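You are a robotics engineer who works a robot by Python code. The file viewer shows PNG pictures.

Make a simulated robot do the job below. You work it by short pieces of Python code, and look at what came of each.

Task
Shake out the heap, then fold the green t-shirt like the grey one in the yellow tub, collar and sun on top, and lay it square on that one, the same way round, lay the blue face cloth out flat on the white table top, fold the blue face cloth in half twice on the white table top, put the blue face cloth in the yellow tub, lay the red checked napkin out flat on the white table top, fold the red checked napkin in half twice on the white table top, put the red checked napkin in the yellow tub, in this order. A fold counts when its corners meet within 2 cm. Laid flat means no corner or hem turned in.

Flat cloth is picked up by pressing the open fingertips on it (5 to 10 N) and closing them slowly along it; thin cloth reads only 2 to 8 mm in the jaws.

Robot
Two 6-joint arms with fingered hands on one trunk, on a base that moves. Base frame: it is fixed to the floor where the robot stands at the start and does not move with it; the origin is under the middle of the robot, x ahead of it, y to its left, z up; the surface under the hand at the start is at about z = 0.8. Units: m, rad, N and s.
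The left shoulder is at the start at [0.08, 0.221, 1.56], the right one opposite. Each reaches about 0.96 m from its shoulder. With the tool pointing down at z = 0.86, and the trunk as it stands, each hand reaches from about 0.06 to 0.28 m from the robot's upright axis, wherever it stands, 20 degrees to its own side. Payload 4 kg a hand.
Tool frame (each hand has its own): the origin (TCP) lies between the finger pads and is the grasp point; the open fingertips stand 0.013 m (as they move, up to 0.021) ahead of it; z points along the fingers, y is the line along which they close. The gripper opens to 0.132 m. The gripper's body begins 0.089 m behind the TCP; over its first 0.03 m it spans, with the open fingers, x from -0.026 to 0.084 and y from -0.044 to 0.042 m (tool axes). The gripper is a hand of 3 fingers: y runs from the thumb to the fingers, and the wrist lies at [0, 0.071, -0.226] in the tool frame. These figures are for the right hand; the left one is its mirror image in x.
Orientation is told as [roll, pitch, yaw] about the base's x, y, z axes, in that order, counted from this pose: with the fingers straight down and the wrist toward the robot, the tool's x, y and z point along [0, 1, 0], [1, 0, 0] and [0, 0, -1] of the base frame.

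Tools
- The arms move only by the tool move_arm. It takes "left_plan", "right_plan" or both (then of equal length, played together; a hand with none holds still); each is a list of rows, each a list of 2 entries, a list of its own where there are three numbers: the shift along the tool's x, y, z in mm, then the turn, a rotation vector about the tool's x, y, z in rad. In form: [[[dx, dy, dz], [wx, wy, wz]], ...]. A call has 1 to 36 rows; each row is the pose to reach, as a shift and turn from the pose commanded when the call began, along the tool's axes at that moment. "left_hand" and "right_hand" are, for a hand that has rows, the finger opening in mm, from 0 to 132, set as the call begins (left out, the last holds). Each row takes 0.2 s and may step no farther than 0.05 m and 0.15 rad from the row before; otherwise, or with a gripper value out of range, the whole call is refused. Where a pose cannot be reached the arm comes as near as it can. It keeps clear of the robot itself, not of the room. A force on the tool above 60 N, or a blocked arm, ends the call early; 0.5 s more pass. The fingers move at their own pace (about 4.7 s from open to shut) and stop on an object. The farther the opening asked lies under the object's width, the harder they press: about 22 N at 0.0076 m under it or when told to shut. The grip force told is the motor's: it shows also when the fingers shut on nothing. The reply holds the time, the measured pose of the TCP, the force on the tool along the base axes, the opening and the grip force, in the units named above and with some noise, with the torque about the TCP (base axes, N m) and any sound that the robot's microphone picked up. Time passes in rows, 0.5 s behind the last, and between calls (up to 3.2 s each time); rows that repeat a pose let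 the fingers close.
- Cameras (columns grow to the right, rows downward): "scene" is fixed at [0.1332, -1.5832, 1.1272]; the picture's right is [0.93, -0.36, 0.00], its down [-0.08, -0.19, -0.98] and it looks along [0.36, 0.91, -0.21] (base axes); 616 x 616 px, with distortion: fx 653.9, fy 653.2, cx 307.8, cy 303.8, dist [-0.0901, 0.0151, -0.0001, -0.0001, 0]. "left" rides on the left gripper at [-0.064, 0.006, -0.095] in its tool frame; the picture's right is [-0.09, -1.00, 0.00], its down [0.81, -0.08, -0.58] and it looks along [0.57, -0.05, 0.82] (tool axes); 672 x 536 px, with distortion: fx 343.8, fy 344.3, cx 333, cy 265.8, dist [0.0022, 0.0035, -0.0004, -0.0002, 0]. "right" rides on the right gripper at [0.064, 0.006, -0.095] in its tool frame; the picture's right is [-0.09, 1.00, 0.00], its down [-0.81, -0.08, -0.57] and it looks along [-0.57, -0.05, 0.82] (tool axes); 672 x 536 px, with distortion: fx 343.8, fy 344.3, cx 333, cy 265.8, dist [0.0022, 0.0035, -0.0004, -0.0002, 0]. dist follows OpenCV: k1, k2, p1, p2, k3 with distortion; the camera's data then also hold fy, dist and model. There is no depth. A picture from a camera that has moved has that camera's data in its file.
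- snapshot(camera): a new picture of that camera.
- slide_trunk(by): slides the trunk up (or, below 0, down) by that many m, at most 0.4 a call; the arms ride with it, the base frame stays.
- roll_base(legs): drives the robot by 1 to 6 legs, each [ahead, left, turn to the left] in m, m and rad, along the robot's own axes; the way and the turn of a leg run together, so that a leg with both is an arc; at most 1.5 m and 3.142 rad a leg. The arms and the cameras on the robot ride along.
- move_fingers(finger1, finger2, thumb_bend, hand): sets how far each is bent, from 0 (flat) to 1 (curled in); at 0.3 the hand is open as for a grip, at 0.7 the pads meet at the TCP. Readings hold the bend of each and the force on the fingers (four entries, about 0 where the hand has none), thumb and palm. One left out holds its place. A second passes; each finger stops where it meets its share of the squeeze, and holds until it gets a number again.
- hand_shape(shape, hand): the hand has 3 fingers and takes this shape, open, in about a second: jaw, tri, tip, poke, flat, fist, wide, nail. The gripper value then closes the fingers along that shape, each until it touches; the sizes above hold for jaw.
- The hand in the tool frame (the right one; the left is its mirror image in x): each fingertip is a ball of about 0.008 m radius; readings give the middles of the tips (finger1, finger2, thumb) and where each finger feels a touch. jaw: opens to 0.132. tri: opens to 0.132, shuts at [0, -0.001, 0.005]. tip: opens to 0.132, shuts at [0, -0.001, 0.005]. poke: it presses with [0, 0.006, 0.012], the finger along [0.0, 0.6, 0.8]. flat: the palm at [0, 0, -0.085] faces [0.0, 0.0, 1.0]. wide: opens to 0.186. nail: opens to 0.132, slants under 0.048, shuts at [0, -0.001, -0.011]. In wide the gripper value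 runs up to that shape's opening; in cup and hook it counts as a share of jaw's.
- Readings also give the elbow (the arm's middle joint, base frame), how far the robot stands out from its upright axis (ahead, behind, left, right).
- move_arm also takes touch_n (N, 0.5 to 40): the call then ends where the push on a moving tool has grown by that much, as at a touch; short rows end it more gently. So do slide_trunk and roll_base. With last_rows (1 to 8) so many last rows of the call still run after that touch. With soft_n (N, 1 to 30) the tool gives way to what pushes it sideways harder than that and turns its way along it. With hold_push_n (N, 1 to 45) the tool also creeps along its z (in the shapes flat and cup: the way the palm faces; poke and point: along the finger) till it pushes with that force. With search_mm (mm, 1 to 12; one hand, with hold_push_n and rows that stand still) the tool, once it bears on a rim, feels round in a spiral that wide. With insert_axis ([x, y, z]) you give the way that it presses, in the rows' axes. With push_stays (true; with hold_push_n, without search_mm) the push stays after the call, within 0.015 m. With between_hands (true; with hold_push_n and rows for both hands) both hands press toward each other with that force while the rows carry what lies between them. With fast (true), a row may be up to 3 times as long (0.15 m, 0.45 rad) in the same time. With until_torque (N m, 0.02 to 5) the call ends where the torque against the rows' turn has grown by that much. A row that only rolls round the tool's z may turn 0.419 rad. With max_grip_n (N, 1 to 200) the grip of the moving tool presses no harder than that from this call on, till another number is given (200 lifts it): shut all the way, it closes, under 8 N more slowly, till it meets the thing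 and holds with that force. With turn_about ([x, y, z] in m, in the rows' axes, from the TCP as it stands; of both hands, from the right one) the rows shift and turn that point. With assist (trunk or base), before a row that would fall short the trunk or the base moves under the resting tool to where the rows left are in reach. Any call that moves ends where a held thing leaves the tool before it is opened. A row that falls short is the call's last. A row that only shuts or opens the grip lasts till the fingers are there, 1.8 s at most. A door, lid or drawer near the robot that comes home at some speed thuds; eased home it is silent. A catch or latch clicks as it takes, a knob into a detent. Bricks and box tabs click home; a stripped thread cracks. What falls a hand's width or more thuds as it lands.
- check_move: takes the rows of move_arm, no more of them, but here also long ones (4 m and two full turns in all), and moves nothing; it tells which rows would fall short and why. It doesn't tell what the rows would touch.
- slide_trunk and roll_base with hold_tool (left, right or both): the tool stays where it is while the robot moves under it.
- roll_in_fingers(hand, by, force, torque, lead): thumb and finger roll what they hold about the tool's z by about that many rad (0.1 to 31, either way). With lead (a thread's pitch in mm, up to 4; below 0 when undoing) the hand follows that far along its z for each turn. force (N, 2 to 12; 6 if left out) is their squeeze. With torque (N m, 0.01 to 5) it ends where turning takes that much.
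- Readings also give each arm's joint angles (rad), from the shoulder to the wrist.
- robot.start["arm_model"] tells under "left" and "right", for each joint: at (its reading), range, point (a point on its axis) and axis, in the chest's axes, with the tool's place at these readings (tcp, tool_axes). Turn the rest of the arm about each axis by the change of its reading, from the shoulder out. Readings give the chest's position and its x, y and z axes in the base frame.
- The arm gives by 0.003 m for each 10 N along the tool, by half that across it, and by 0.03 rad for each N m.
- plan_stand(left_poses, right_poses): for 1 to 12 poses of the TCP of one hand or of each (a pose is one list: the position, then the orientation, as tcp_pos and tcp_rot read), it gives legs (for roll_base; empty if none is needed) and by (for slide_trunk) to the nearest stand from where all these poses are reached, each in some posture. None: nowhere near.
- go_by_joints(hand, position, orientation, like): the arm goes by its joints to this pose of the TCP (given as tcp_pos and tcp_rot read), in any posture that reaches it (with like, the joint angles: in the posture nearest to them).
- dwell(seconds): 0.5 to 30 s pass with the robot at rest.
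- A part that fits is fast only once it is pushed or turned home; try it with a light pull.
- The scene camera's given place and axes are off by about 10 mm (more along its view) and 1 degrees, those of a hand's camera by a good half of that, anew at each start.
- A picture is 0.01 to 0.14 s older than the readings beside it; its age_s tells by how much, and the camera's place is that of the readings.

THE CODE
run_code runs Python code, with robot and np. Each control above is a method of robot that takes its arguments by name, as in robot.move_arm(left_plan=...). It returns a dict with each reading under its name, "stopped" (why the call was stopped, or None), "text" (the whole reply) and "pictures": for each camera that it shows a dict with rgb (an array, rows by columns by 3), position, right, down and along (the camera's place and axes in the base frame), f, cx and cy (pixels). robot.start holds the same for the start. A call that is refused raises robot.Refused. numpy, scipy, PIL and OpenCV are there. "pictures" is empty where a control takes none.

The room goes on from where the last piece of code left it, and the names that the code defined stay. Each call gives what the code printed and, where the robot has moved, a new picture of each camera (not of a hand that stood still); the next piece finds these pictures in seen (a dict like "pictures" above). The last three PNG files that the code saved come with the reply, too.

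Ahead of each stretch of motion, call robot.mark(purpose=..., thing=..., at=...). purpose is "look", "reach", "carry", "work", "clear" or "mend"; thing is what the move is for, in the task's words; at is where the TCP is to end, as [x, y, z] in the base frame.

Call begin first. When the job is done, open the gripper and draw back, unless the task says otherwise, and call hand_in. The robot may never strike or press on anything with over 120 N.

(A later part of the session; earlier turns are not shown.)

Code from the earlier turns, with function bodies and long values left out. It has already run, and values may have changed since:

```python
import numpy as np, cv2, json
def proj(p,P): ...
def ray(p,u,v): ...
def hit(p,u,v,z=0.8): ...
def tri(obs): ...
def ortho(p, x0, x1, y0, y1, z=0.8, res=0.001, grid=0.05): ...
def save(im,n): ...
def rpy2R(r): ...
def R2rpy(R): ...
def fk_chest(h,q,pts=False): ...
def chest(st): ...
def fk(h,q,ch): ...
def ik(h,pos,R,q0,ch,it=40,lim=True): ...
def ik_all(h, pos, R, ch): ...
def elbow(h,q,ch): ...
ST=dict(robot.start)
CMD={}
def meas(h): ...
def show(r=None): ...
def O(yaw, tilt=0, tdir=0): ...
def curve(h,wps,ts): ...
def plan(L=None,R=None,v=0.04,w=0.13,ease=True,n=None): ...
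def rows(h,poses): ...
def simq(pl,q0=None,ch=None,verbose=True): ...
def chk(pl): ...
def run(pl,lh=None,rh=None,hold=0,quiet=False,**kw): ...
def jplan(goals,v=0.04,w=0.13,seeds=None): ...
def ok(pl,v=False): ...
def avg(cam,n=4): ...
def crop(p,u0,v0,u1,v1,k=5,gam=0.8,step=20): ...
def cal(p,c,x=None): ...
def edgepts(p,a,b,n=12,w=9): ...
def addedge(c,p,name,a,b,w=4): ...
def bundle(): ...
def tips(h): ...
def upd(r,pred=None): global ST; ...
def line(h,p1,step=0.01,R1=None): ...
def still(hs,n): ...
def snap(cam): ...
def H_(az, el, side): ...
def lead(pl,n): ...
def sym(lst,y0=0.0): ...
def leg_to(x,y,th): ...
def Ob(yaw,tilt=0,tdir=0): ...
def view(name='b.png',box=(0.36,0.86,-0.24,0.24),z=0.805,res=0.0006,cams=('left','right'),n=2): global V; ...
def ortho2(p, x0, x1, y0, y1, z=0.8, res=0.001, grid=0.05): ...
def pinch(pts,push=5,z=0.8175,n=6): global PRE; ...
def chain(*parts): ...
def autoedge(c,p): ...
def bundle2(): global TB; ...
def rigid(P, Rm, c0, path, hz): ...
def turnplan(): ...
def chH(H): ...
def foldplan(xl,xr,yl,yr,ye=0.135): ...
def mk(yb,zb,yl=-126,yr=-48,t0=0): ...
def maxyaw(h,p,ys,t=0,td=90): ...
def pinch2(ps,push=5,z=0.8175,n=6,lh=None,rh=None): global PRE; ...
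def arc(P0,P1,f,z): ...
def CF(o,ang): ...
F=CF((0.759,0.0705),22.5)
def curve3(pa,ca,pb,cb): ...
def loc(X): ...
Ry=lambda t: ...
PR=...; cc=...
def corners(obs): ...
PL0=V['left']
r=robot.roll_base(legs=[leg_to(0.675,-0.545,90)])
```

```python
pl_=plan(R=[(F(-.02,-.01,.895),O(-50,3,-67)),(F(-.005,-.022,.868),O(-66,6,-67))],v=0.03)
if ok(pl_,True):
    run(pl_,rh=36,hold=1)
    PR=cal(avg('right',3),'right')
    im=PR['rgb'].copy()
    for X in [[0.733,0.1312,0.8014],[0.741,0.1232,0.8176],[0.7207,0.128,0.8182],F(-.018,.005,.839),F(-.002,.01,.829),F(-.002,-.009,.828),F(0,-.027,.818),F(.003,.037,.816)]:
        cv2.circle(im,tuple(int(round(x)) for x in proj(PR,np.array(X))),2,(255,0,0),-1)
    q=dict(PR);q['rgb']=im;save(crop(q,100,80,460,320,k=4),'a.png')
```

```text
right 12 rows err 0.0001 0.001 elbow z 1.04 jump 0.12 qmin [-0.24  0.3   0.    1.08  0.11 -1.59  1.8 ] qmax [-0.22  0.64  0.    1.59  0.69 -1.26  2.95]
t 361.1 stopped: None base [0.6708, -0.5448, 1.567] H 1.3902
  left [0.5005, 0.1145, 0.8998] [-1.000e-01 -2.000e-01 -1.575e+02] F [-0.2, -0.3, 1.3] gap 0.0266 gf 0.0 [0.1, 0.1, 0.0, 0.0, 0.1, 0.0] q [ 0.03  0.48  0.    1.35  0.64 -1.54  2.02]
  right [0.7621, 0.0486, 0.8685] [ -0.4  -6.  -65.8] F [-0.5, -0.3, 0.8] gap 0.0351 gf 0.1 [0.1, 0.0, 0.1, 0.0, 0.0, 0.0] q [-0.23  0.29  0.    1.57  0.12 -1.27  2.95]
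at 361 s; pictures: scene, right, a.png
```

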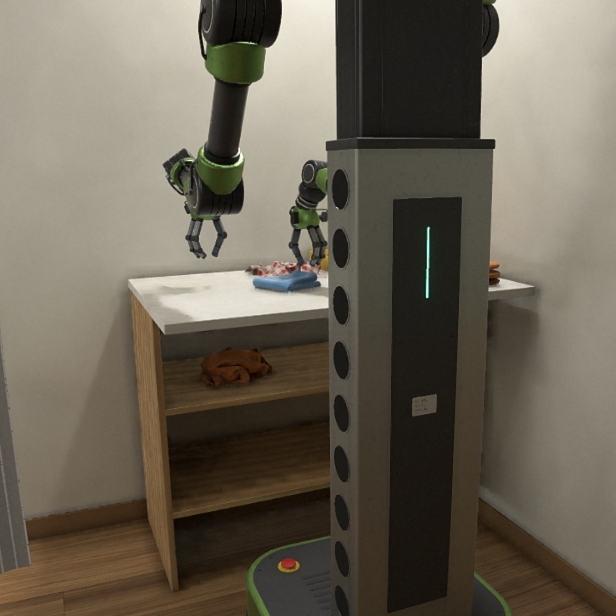

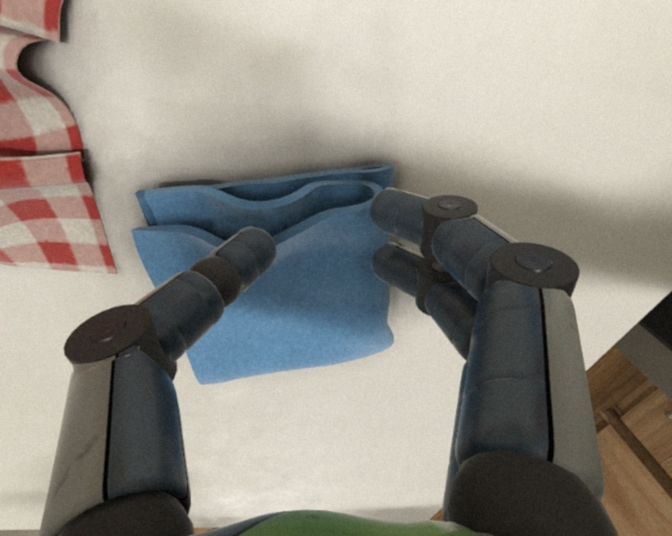

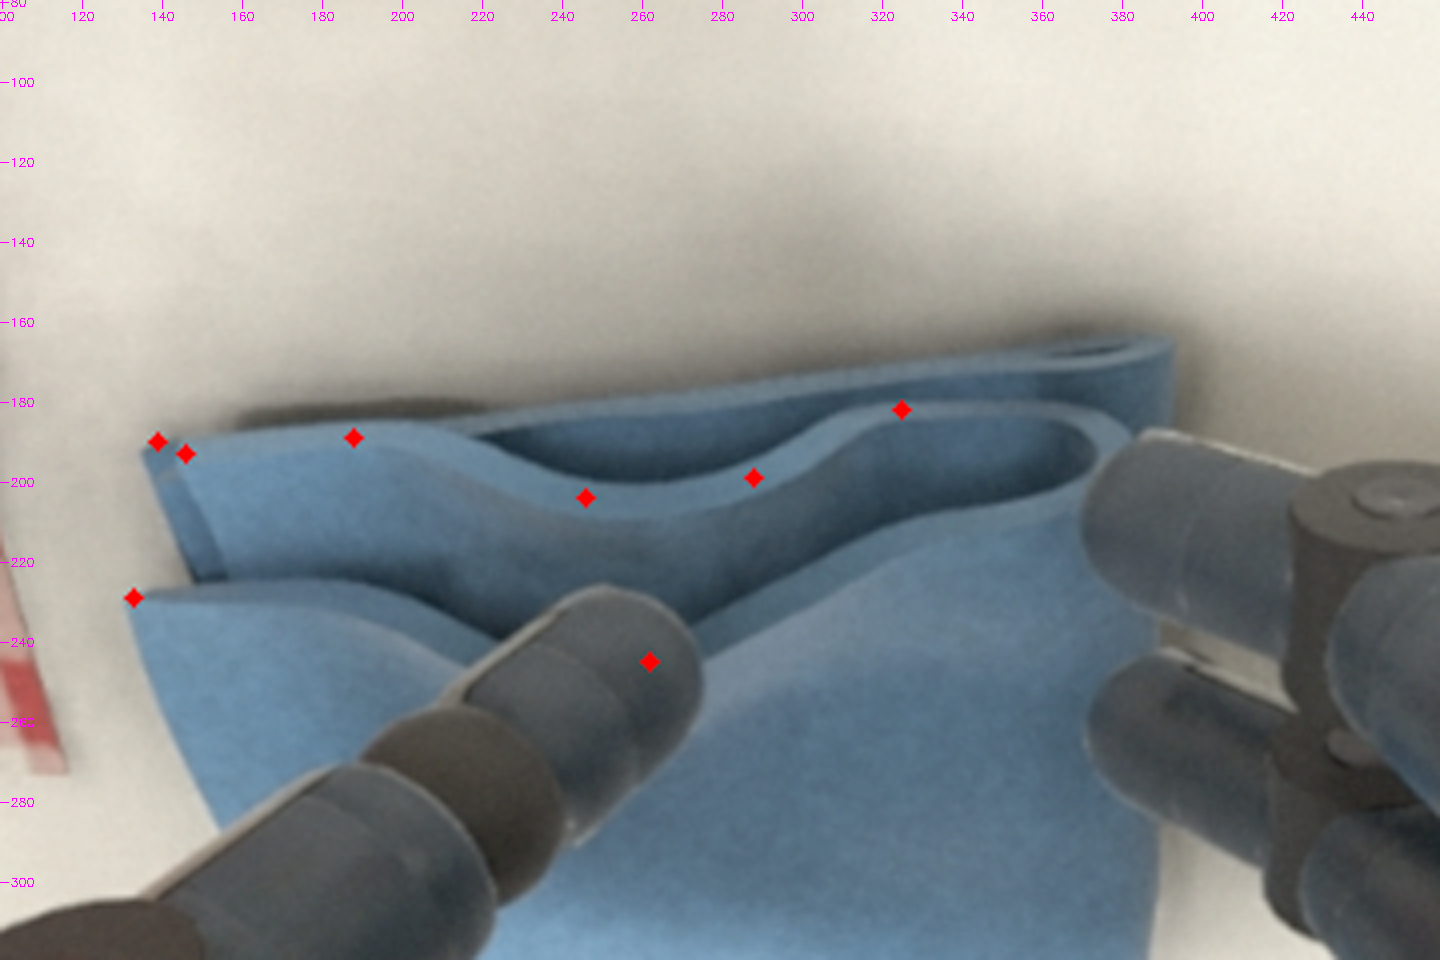

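```python
robot.mark(purpose='work',thing='blue face cloth, smooth the fold',at=list(F(-.0045,-.008,.826)))
pl_=plan(R=[(F(-.0045,-.022,.84),None),(F(-.0045,-.022,.826),None)],v=0.012)
run(pl_,quiet=True)
r=run(still(['right'],3),hold_push_n=4);print(ST['right_torque'])
p1=snap('right')
z=CMD['right'][0][2]
pl_=plan(R=[(F(-.004,-.008,z),None)],n=5,ease=False)
r=run(pl_,rh=64,hold=1,hold_push_n=4);print(ST['right_torque'])
p2=snap('right')
save(np.hstack([p1['rgb'],p2['rgb']]),'a.png')
```

```text
t 363.7 stopped: None base [0.6708, -0.5448, 1.567] H 1.3902
  left [0.5005, 0.1144, 0.8998] [-1.000e-01 -2.000e-01 -1.575e+02] F [-0.1, -0.2, 1.3] gap 0.0266 gf 0.2 [0.0, 0.0, 0.0, 0.1, 0.1, 0.0] q [ 0.03  0.48  0.    1.35  0.64 -1.54  2.02]
  right [0.764, 0.0476, 0.8255] [ -0.3  -5.9 -65.8] F [-0.1, -0.7, 3.6] gap 0.0367 gf 0.1 [0.0, 0.0, 0.1, 0.0, 0.1, 0.1] q [-0.23  0.27  0.    1.47  0.13 -1.16  2.93]
[0.15, -0.04, -0.02]
t 365.5 stopped: None base [0.6708, -0.5447, 1.568] H 1.3902
  left [0.5003, 0.1145, 0.8998] [-1.000e-01 -2.000e-01 -1.575e+02] F [-0.3, -0.3, 1.2] gap 0.0266 gf 0.1 [0.0, 0.1, 0.0, 0.0, 0.1, 0.0] q [ 0.03  0.48  0.    1.35  0.64 -1.54  2.02]
  right [0.7577, 0.0626, 0.8255] [ -0.3  -5.7 -65.7] F [-0.7, -0.8, 4.6] gap 0.065 gf 0.0 [0.1, 0.1, 0.0, 0.0, 0.0, 0.0] q [-0.23  0.31  0.    1.41  0.13 -1.13  2.93]
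[0.39, 0.0, -0.03]
at 366 s; pictures: scene, right, a.png
```

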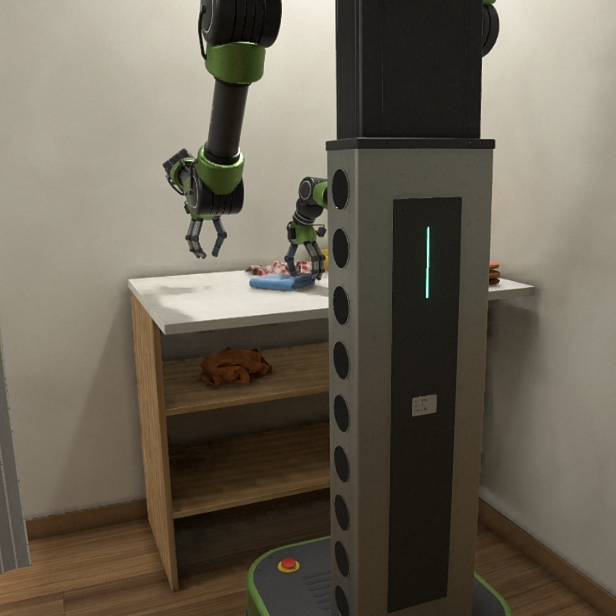

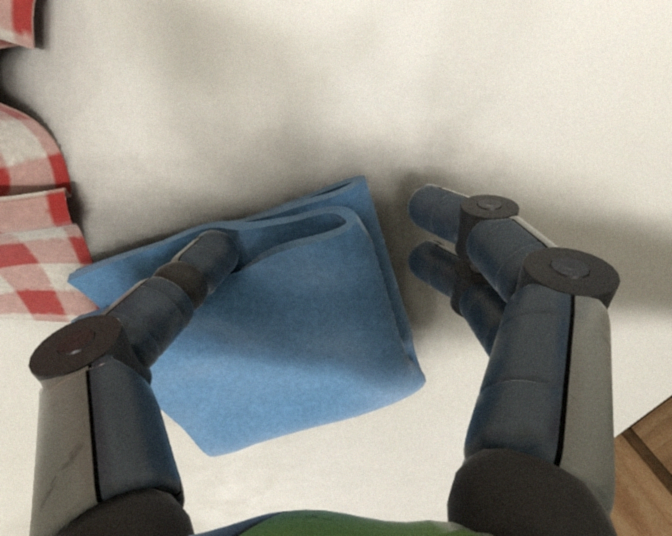

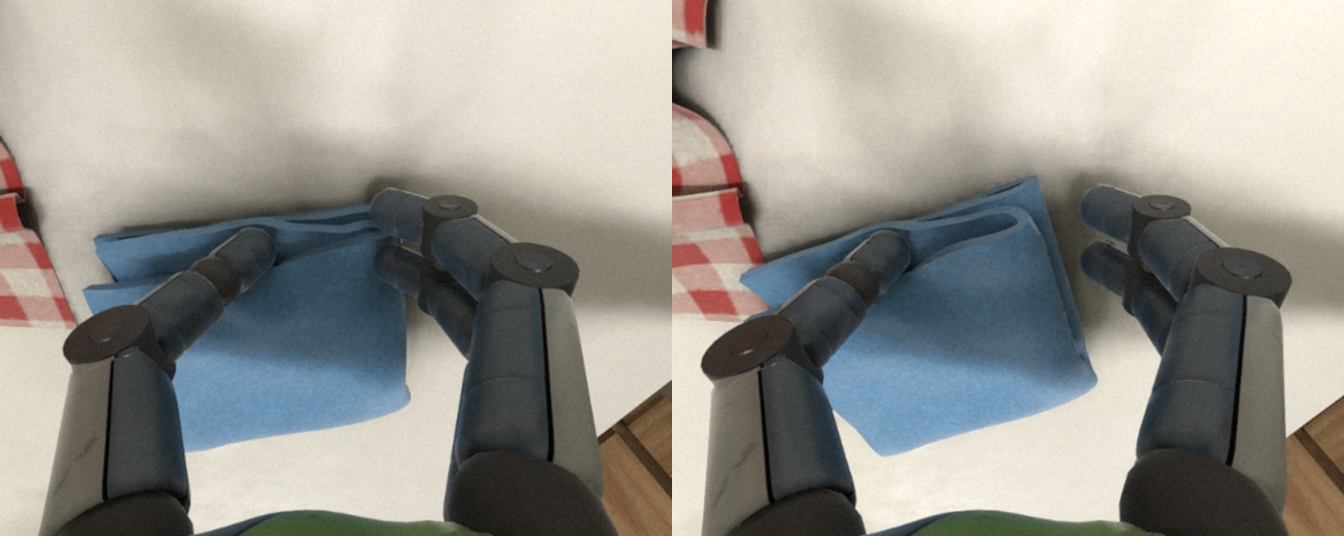

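```python
robot.mark(purpose='clear',thing='blue face cloth',at=[0.745,0.085,0.885])
pl_=plan(R=[(CMD['right'][0]+[0,0,0.025],None),([0.742,0.088,0.885],O(-56))],v=0.02)
if ok(pl_):
    run(pl_,rh=50)
    PR=cal(avg('right',4),'right');PL=cal(avg('left',4),'left')
    save(crop(PR,100,100,420,400,k=4),'a.png');save(crop(PL,500,230,672,400,k=5),'b.png')
    save(crop(avg('scene',4),230,250,330,300,k=10),'c.png')
```

```text
t 367.3 stopped: None base [0.6708, -0.5448, 1.567] H 1.3902
  left [0.5005, 0.1144, 0.8998] [-1.000e-01 -2.000e-01 -1.575e+02] F [-0.1, -0.2, 1.1] gap 0.0266 gf 0.0 [0.0, 0.0, 0.0, 0.0, 0.1, 0.0] q [ 0.03  0.48  0.    1.35  0.64 -1.54  2.02]
  right [0.7424, 0.0877, 0.8822] [  0.1  -0.6 -56.4] F [-0.4, -0.8, 0.7] gap 0.0506 gf 0.1 [0.0, 0.0, 0.1, 0.0, 0.1, 0.0] q [-0.22  0.35  0.    1.5   0.24 -1.2   2.76]
at 367 s; pictures: scene, right, a.png, b.png, c.png
```

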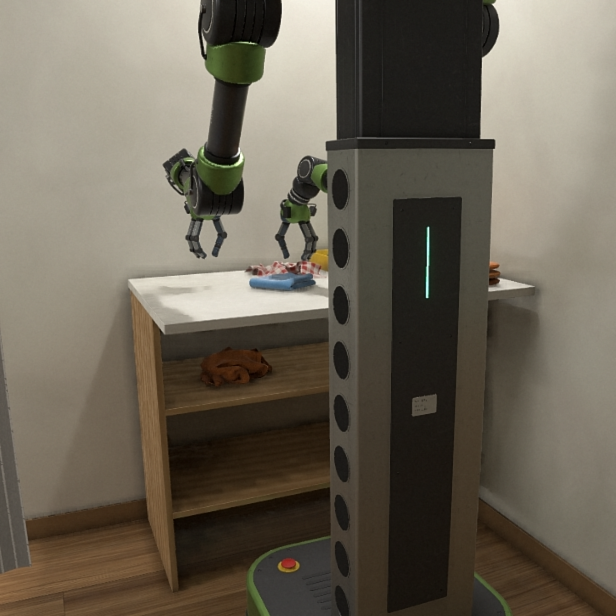

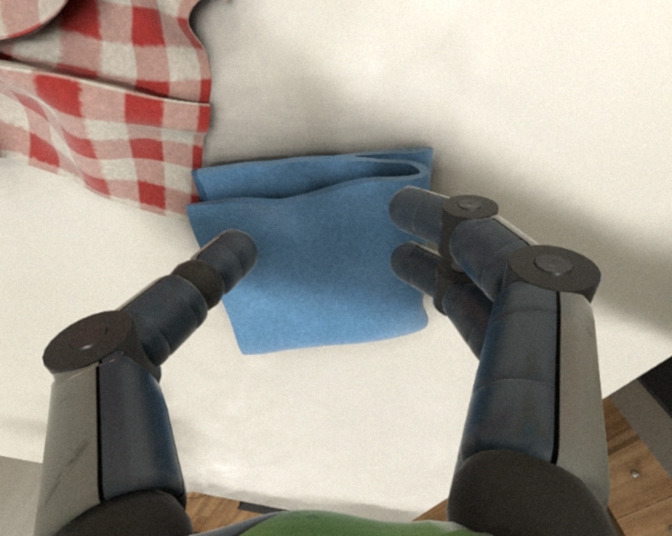

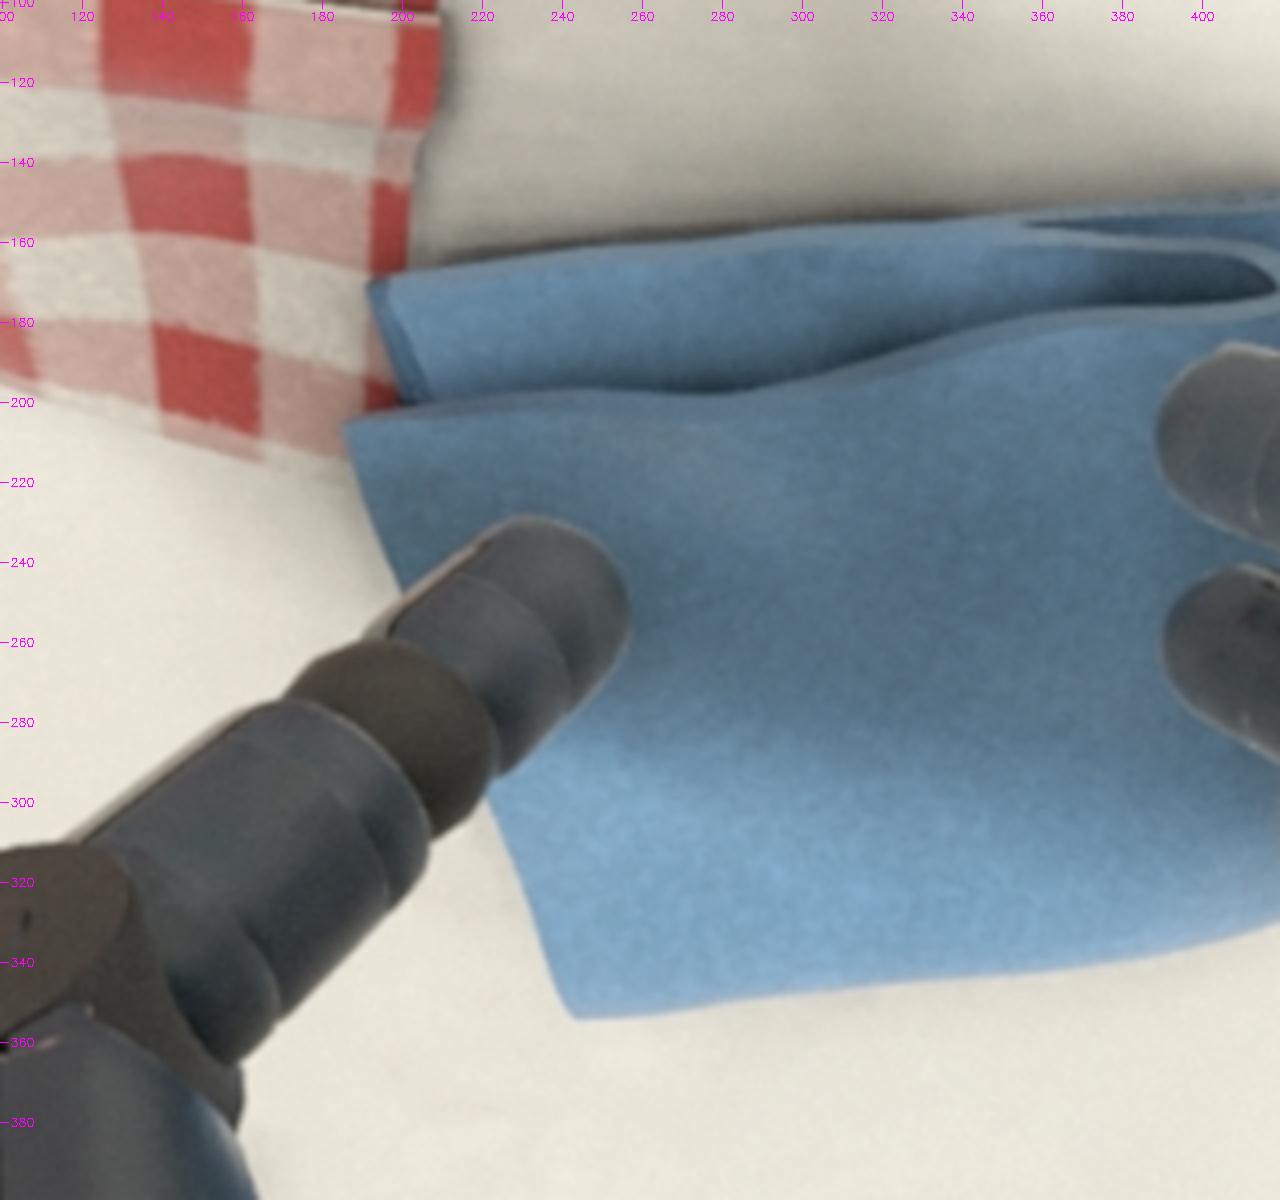

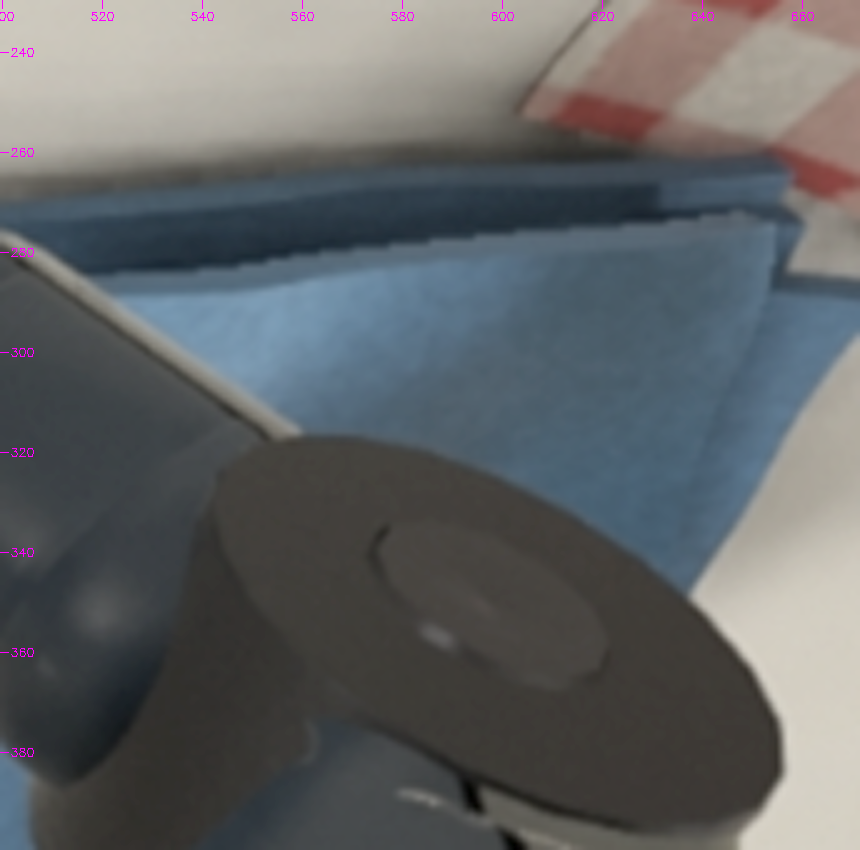

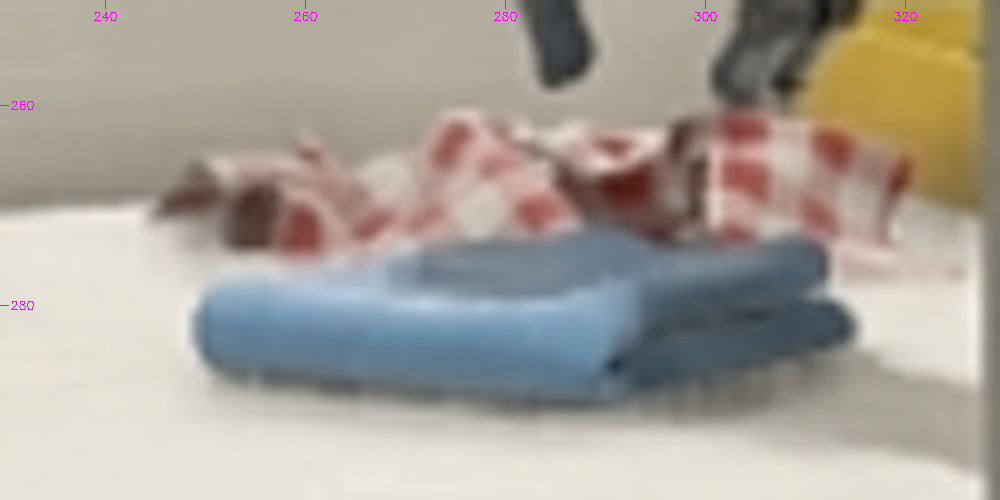

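```python
corners([((657,263),(191.5,171)),((660,274),(195,172)),((674,288),(197,171)),((654.5,273.5),(185.5,205))])
for z in(0.815,0.82): print(hit(PR,197,171,z),hit(PR,185.5,205,z+0.003),np.linalg.norm(hit(PR,197,171,z)-hit(PR,185.5,205,z+0.003)))
view(box=(0.56,0.86,-0.06,0.2),z=0.815,res=0.0004,cams=('right',))
```

```text
[0.7105 0.1526 0.8052] [-0.013  0.094  0.805] [array([-0.2,  0.1]), array([-0.2, -0.1])]
[0.7134 0.1492 0.8105] [-0.012  0.09   0.811] [array([ 0.9, -0.5]), array([0.9, 0.5])]
[0.7188 0.1471 0.8194] [-0.008  0.086  0.819] [array([ 0.3, -0.2]), array([0.4, 0.2])]
[0.6979 0.1479 0.8195] [-0.027  0.095  0.819] [array([-0.4,  0.2]), array([-0.4, -0.2])]
[[ 0.  7. 17. 20.]
 [ 7.  0. 11. 18.]
 [17. 11.  0. 21.]
 [20. 18. 21.  0.]]
[[ 0.  4. 10. 13.]
 [ 4.  0.  6. 16.]
 [10.  6.  0. 21.]
 [13. 16. 21.  0.]]
[0.71667963 0.14807726 0.815     ] [0.69692051 0.14787825 0.818     ] 0.019986554951201566
[0.71914609 0.1471854  0.82      ] [0.70000762 0.14697658 0.823     ] 0.01937329388814441
at 367 s; pictures: b.png
```

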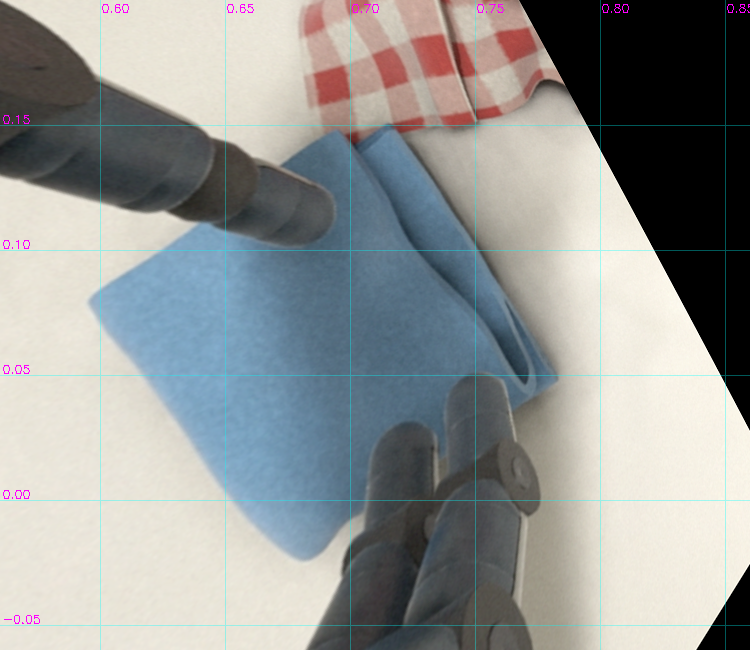

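```python
F=CF((0.7468,0.0998),34.5);Ry=lambda t:O(-145.5,t,214.5)
e1=np.array([np.cos(np.radians(34.5)),np.sin(np.radians(34.5))]);e2=np.array([-e1[1],e1[0]])
def loc(X): d=X[:2]-[0.7468,0.0998];return np.round([d@e1,d@e2,X[2]],3)
PRa=PR
robot.mark(purpose='mend',thing='blue face cloth, top corner',at=list(F(-.016,0,.833)))
pl_=plan(L=[([0.62,0.10,0.895],Ry(6)),(F(-.03,-.002,.878),Ry(17)),(F(-.015,-.002,.856),Ry(20))],R=[([0.84,0.09,0.90],O(-25)),([0.89,0.10,0.905],O(0)),([0.895,0.10,0.905],O(5))],v=0.03)
if ok(pl_,True):
    run(pl_,lh=20,hold=1)
    PL=cal(avg('left',4),'left');PR=cal(avg('right',4),'right')
    save(crop(PL,260,0,500,330,k=3),'a.png');save(crop(PR,0,0,240,330,k=3),'b.png')
```

```text
left 11 rows err 0.0001 0.000 elbow z 1.08 jump 0.19 qmin [-0.48  0.49  0.    0.68  0.17 -1.52  2.04] qmax [ 0.    0.8   0.    1.34  0.62 -1.18  2.62]
right 11 rows err 0.0001 0.000 elbow z 1.05 jump 0.16 qmin [-0.2   0.37  0.    1.21  0.29 -1.87  1.54] qmax [ 0.13  0.57  0.    1.49  0.72 -1.22  2.69]
t 370.8 stopped: None base [0.6708, -0.5448, 1.567] H 1.3902
  left [0.7356, 0.0902, 0.8557] [   0.2  -20.  -145.4] F [0.0, 0.2, 0.6] gap 0.0193 gf 0.1 [0.0, 0.0, 0.0, 0.1, 0.1, 0.0] q [-0.48  0.78  0.    0.74  0.17 -1.21  2.62]
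  right [0.895, 0.1011, 0.9045] [0.4 0.2 5. ] F [-0.8, -0.9, 1.0] gap 0.0506 gf 0.0 [0.0, 0.1, 0.0, 0.0, 0.1, 0.0] q [ 0.13  0.56  0.    1.24  0.72 -1.88  1.55]
at 371 s; pictures: scene, right, left, a.png, b.png
```

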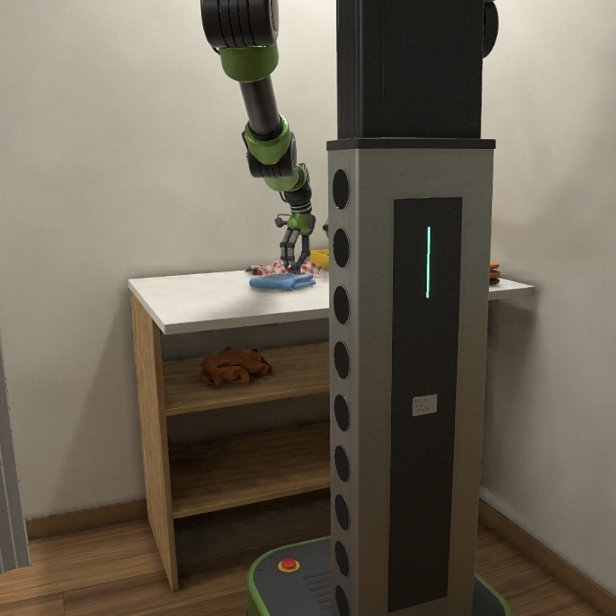

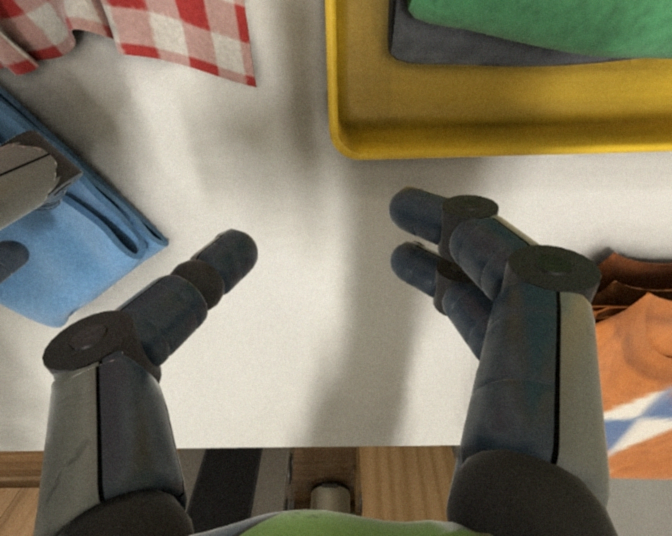

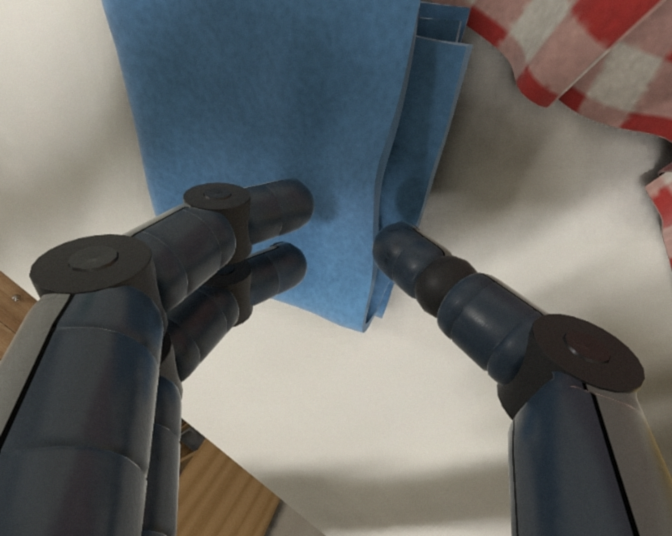

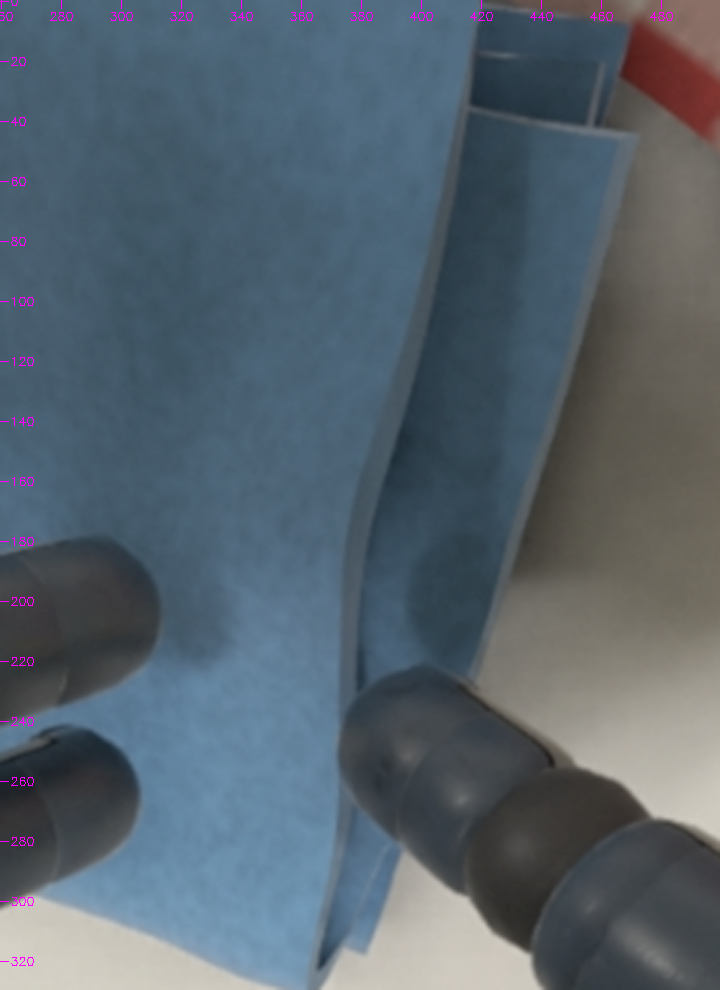

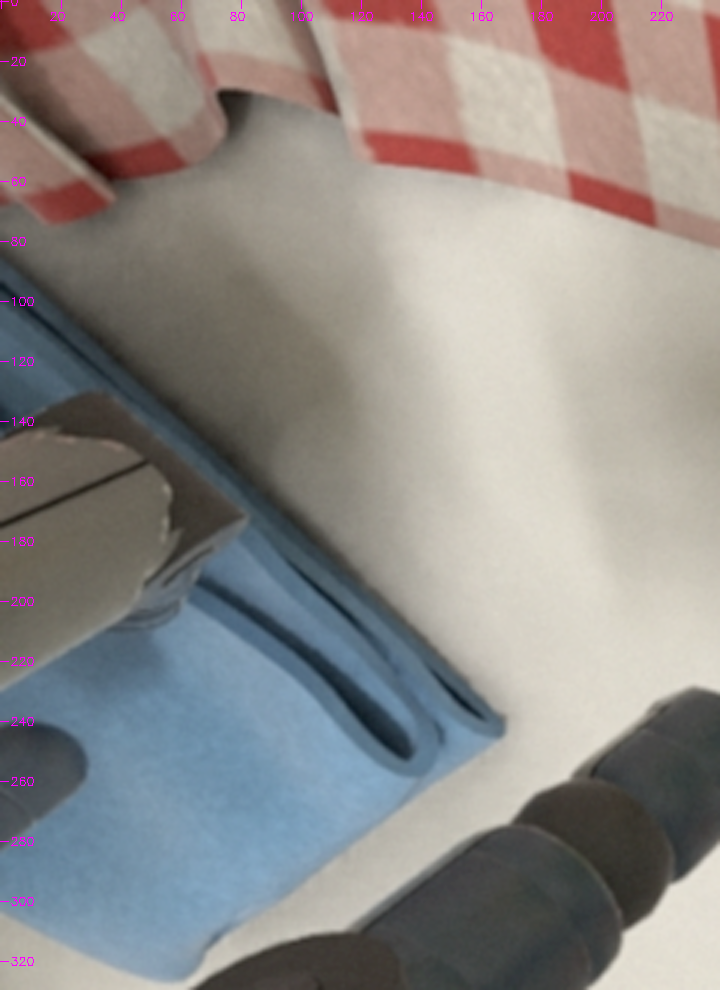

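```python
print('outer')
for d,X in curve3(PL,[(411,50),(401,100),(392,135),(381,170),(376,200),(375,225)],PRa,[(186,204),(215,200),(245,199),(280,201),(310,196),(340,186),(370,179),(405,178)]): print(round(d,1),loc(X))
print('inner')
for d,X in curve3(PL,[(463,70),(450,115),(436,165),(420,215)],PRa,[(197,171),(230,164),(270,160),(310,157),(350,158),(390,161)]): print(round(d,1),loc(X))
print([loc(hit(PL,*p)) for p in [(469,6,0.805),(460,20,0.81),(471,44,0.817)]])
```

```text
outer
0.1 [-0.014  0.051  0.815]
0.3 [-0.013  0.038  0.82 ]
0.2 [-0.013  0.028  0.823]
0.1 [-0.014  0.016  0.825]
0.1 [-0.014  0.004  0.824]
0.1 [-0.013 -0.007  0.822]
inner
0.1 [0.003 0.048 0.814]
0.1 [0.003 0.035 0.811]
0.3 [0.003 0.018 0.812]
0.3 [ 0.003 -0.002  0.814]
[array([-0.001,  0.064,  0.805]), array([-0.002,  0.061,  0.81 ]), array([0.003, 0.055, 0.817])]
at 371 s; pictures: none, as the robot has not moved
```

```python
pl_=plan(L=[(F(-.016,.005,.843),None),(F(-.016,.005,.832),None)],v=0.01)
run(pl_,quiet=True);p1=snap('left')
pl_=plan(L=[(F(-.027,.005,.8305),None)],n=4,ease=False)
run(pl_,lh=0,hold=2)
print(ST['left_fingertips'])
save(p1['rgb'],'a.png')
```

```text
t 374.1 stopped: None base [0.6708, -0.5448, 1.568] H 1.3902
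  left [0.7219, 0.0885, 0.8305] [   0.2  -20.1 -145.4] F [0.0, 0.4, 1.4] gap 0.0 gf 21.9 [0.1, 0.0, 0.0, 0.0, 0.0, 0.0] q [-0.46  0.77  0.    0.69  0.18 -1.15  2.59]
  right [0.8948, 0.1011, 0.9045] [0.4 0.2 5. ] F [-0.8, -1.4, 0.8] gap 0.0506 gf 0.1 [0.0, 0.1, 0.0, 0.1, 0.0, 0.1] q [ 0.13  0.56  0.    1.24  0.72 -1.88  1.55]
[[-0.0122, 0.0047, 0.0065], [0.0125, 0.0043, 0.007], [0.0002, -0.0058, 0.0051]]
at 374 s; pictures: scene, left, a.png
```

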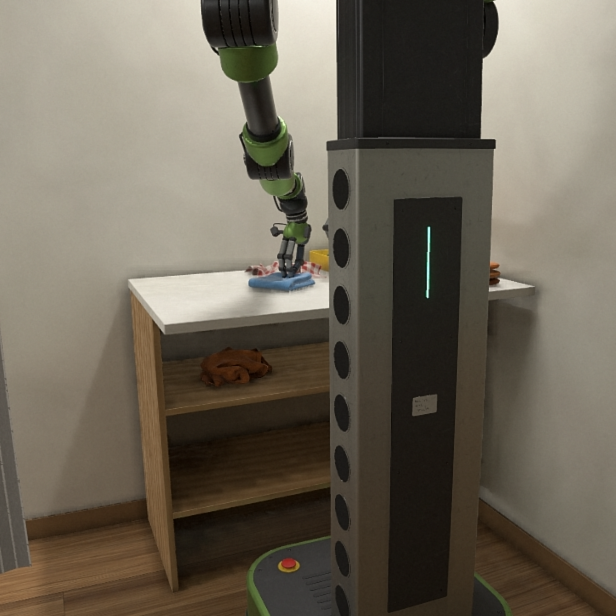

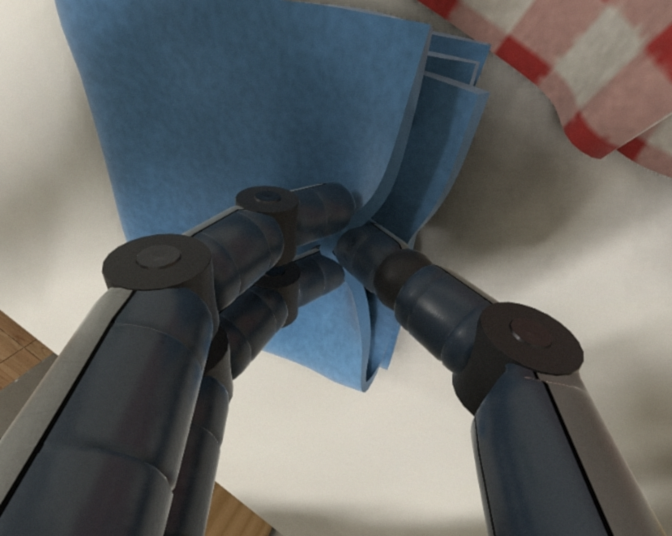

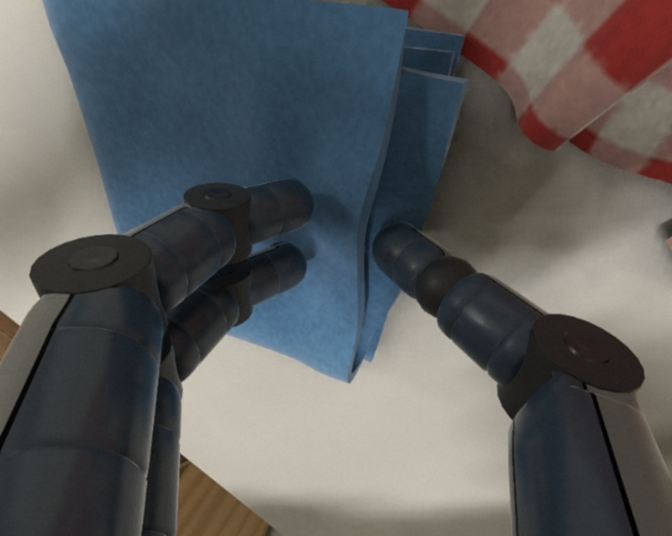

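```python
pA=cal(avg('left',3),'left')
pl_=plan(L=[(F(-.023,-.006,.836),None)],n=4,ease=False)
run(pl_,hold=1)
pB=cal(avg('left',3),'left')
save(np.hstack([crop(pA,380,0,520,140,k=5,step=10),crop(pB,380,0,520,140,k=5,step=10)]),'a.png')
```

```text
t 375.4 stopped: None base [0.6708, -0.5448, 1.567] H 1.3902
  left [0.731, 0.0818, 0.8361] [   0.2  -20.1 -145.4] F [-0.6, 0.2, 0.0] gap 0.0 gf 22.2 [0.0, 0.0, 0.1, 0.0, 0.0, 0.0] q [-0.48  0.75  0.    0.74  0.18 -1.18  2.62]
  right [0.8949, 0.1011, 0.9045] [0.4 0.2 5. ] F [-0.6, -0.8, 0.6] gap 0.0506 gf 0.1 [0.0, 0.0, 0.0, 0.1, 0.0, 0.0] q [ 0.13  0.56  0.    1.24  0.72 -1.88  1.55]
at 375 s; pictures: scene, left, a.png
```

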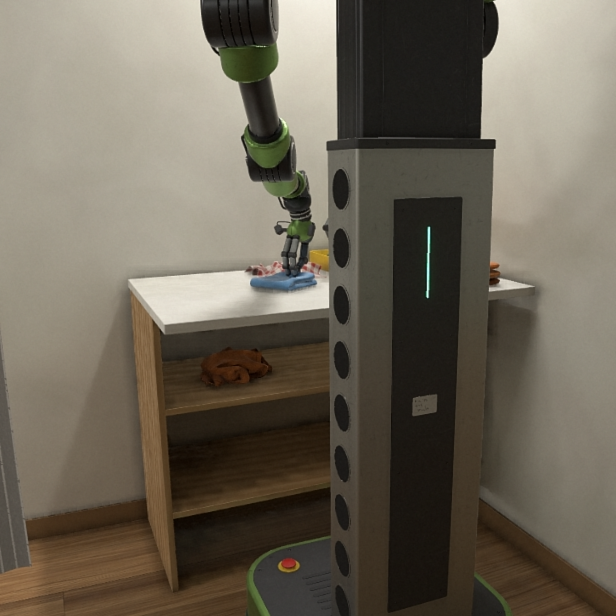

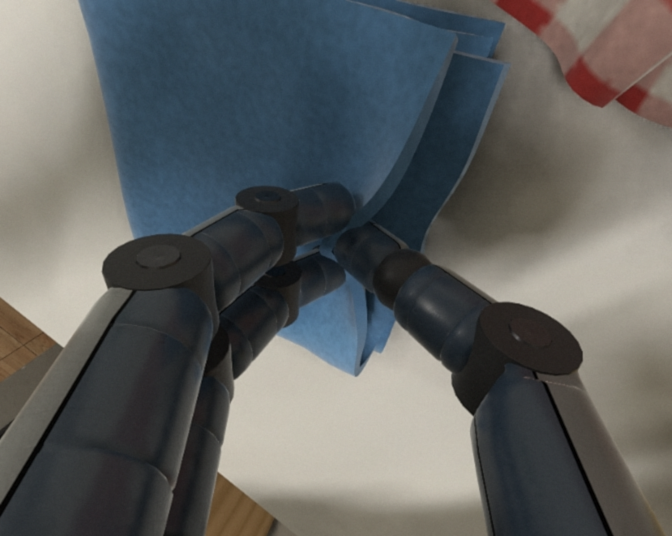

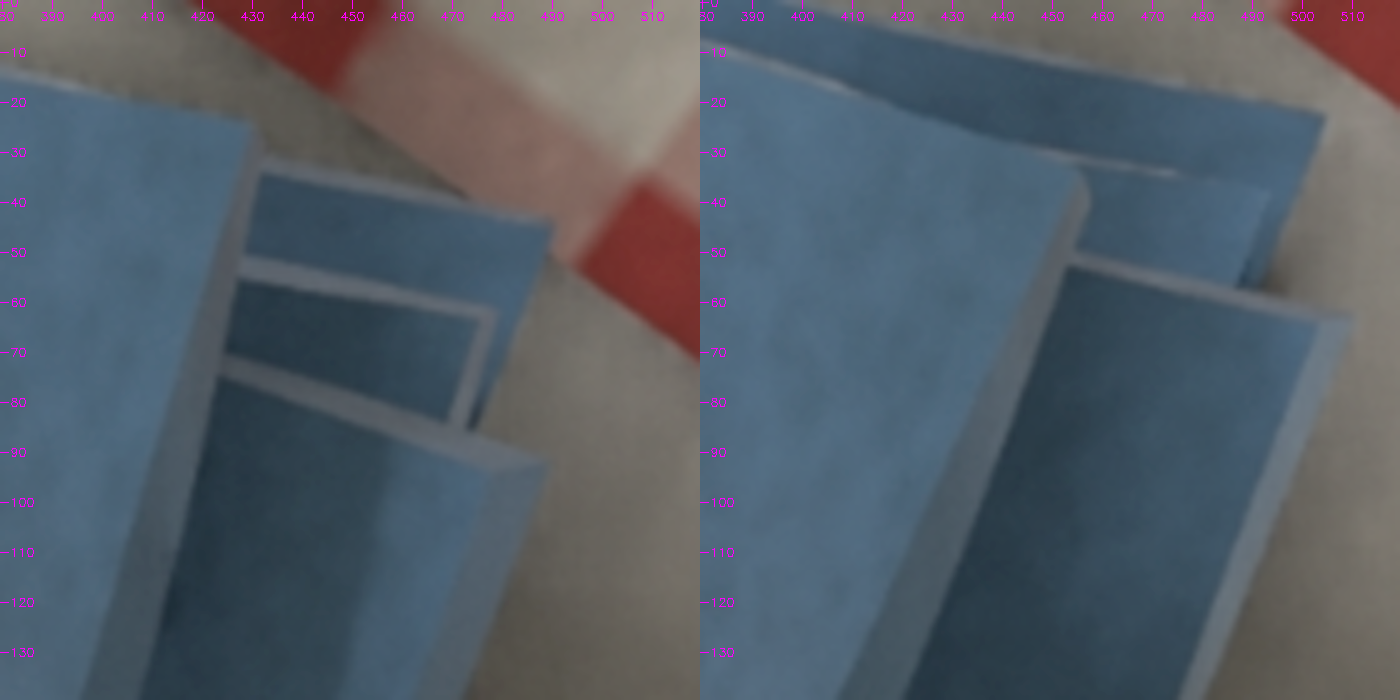

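```python
def cz(p,px,zs=(0.805,0.81,0.818,0.82)):
    X=np.array([hit(p,*a,z) for a,z in zip(px,zs)]);print([loc(x) for x in X]);print((np.linalg.norm(X[:,None,:2]-X[None,:,:2],axis=2)*1000).round(0));return X
cz(pA,[(490,45),(477,62),(484,92),(429,25)]);cz(pB,[(504,23),(493,38),(507,64),(456,35)]);
```

```text
[array([-0.004,  0.062,  0.805]), array([-0.006,  0.058,  0.81 ]), array([-0.002,  0.053,  0.818]), array([-0.018,  0.064,  0.82 ])]
[[ 0.  4.  9. 15.]
 [ 4.  0.  7. 14.]
 [ 9.  7.  0. 20.]
 [15. 14. 20.  0.]]
[array([0.002, 0.056, 0.805]), array([0.   , 0.053, 0.81 ]), array([0.005, 0.048, 0.818]), array([-0.008,  0.052,  0.82 ])]
[[ 0.  4.  9. 11.]
 [ 4.  0.  7.  9.]
 [ 9.  7.  0. 14.]
 [11.  9. 14.  0.]]
at 375 s; pictures: none, as the robot has not moved
```

```python
a=lambda: plan(L=[(F(-.021,-.006,.836),None)],n=3,ease=False)
b=lambda: plan(L=[(F(-.008,-.006,.846),None),(F(-.008,-.002,.87),Ry(14)),(F(-.06,.03,.90),Ry(0))],v=0.016,w=0.1)
pl_=chain(a,b)
if ok(pl_,True):
    robot.mark(purpose='clear',thing='blue face cloth',at=list(F(-.06,.03,.90)))
    run(pl_,lh=20)
    PL=cal(avg('left',4),'left');PR=cal(avg('right',4),'right')
    C0=F(0,.052,.812);a=proj(PL,C0).astype(int);b=proj(PR,C0).astype(int);print(a,b)
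    save(np.hstack([cc(PL,a),cc(PR,np.maximum(b,50))]),'a.png')
```

```text
left 12 rows err 0.0002 0.000 elbow z 1.07 jump 0.20 qmin [-0.49  0.47  0.    0.61  0.18 -1.27  2.48] qmax [-0.32  0.83  0.    1.36  0.42 -1.13  2.61]
t 379.0 stopped: None base [0.6708, -0.5448, 1.567] H 1.3902
  left [0.6805, 0.0894, 0.9003] [-2.000e-01  1.000e-01 -1.456e+02] F [0.8, 0.4, 0.2] gap 0.0211 gf 0.1 [0.1, 0.0, 0.0, 0.0, 0.0, 0.0] q [-0.32  0.45  0.    1.4   0.41 -1.28  2.49]
  right [0.8946, 0.1011, 0.9045] [0.4 0.2 5. ] F [-0.9, -0.6, 0.3] gap 0.0506 gf 0.1 [0.0, 0.0, 0.0, 0.1, 0.0, 0.1] q [ 0.13  0.56  0.    1.24  0.72 -1.88  1.55]
[468 127] [-16  88]
at 379 s; pictures: scene, left, a.png
```

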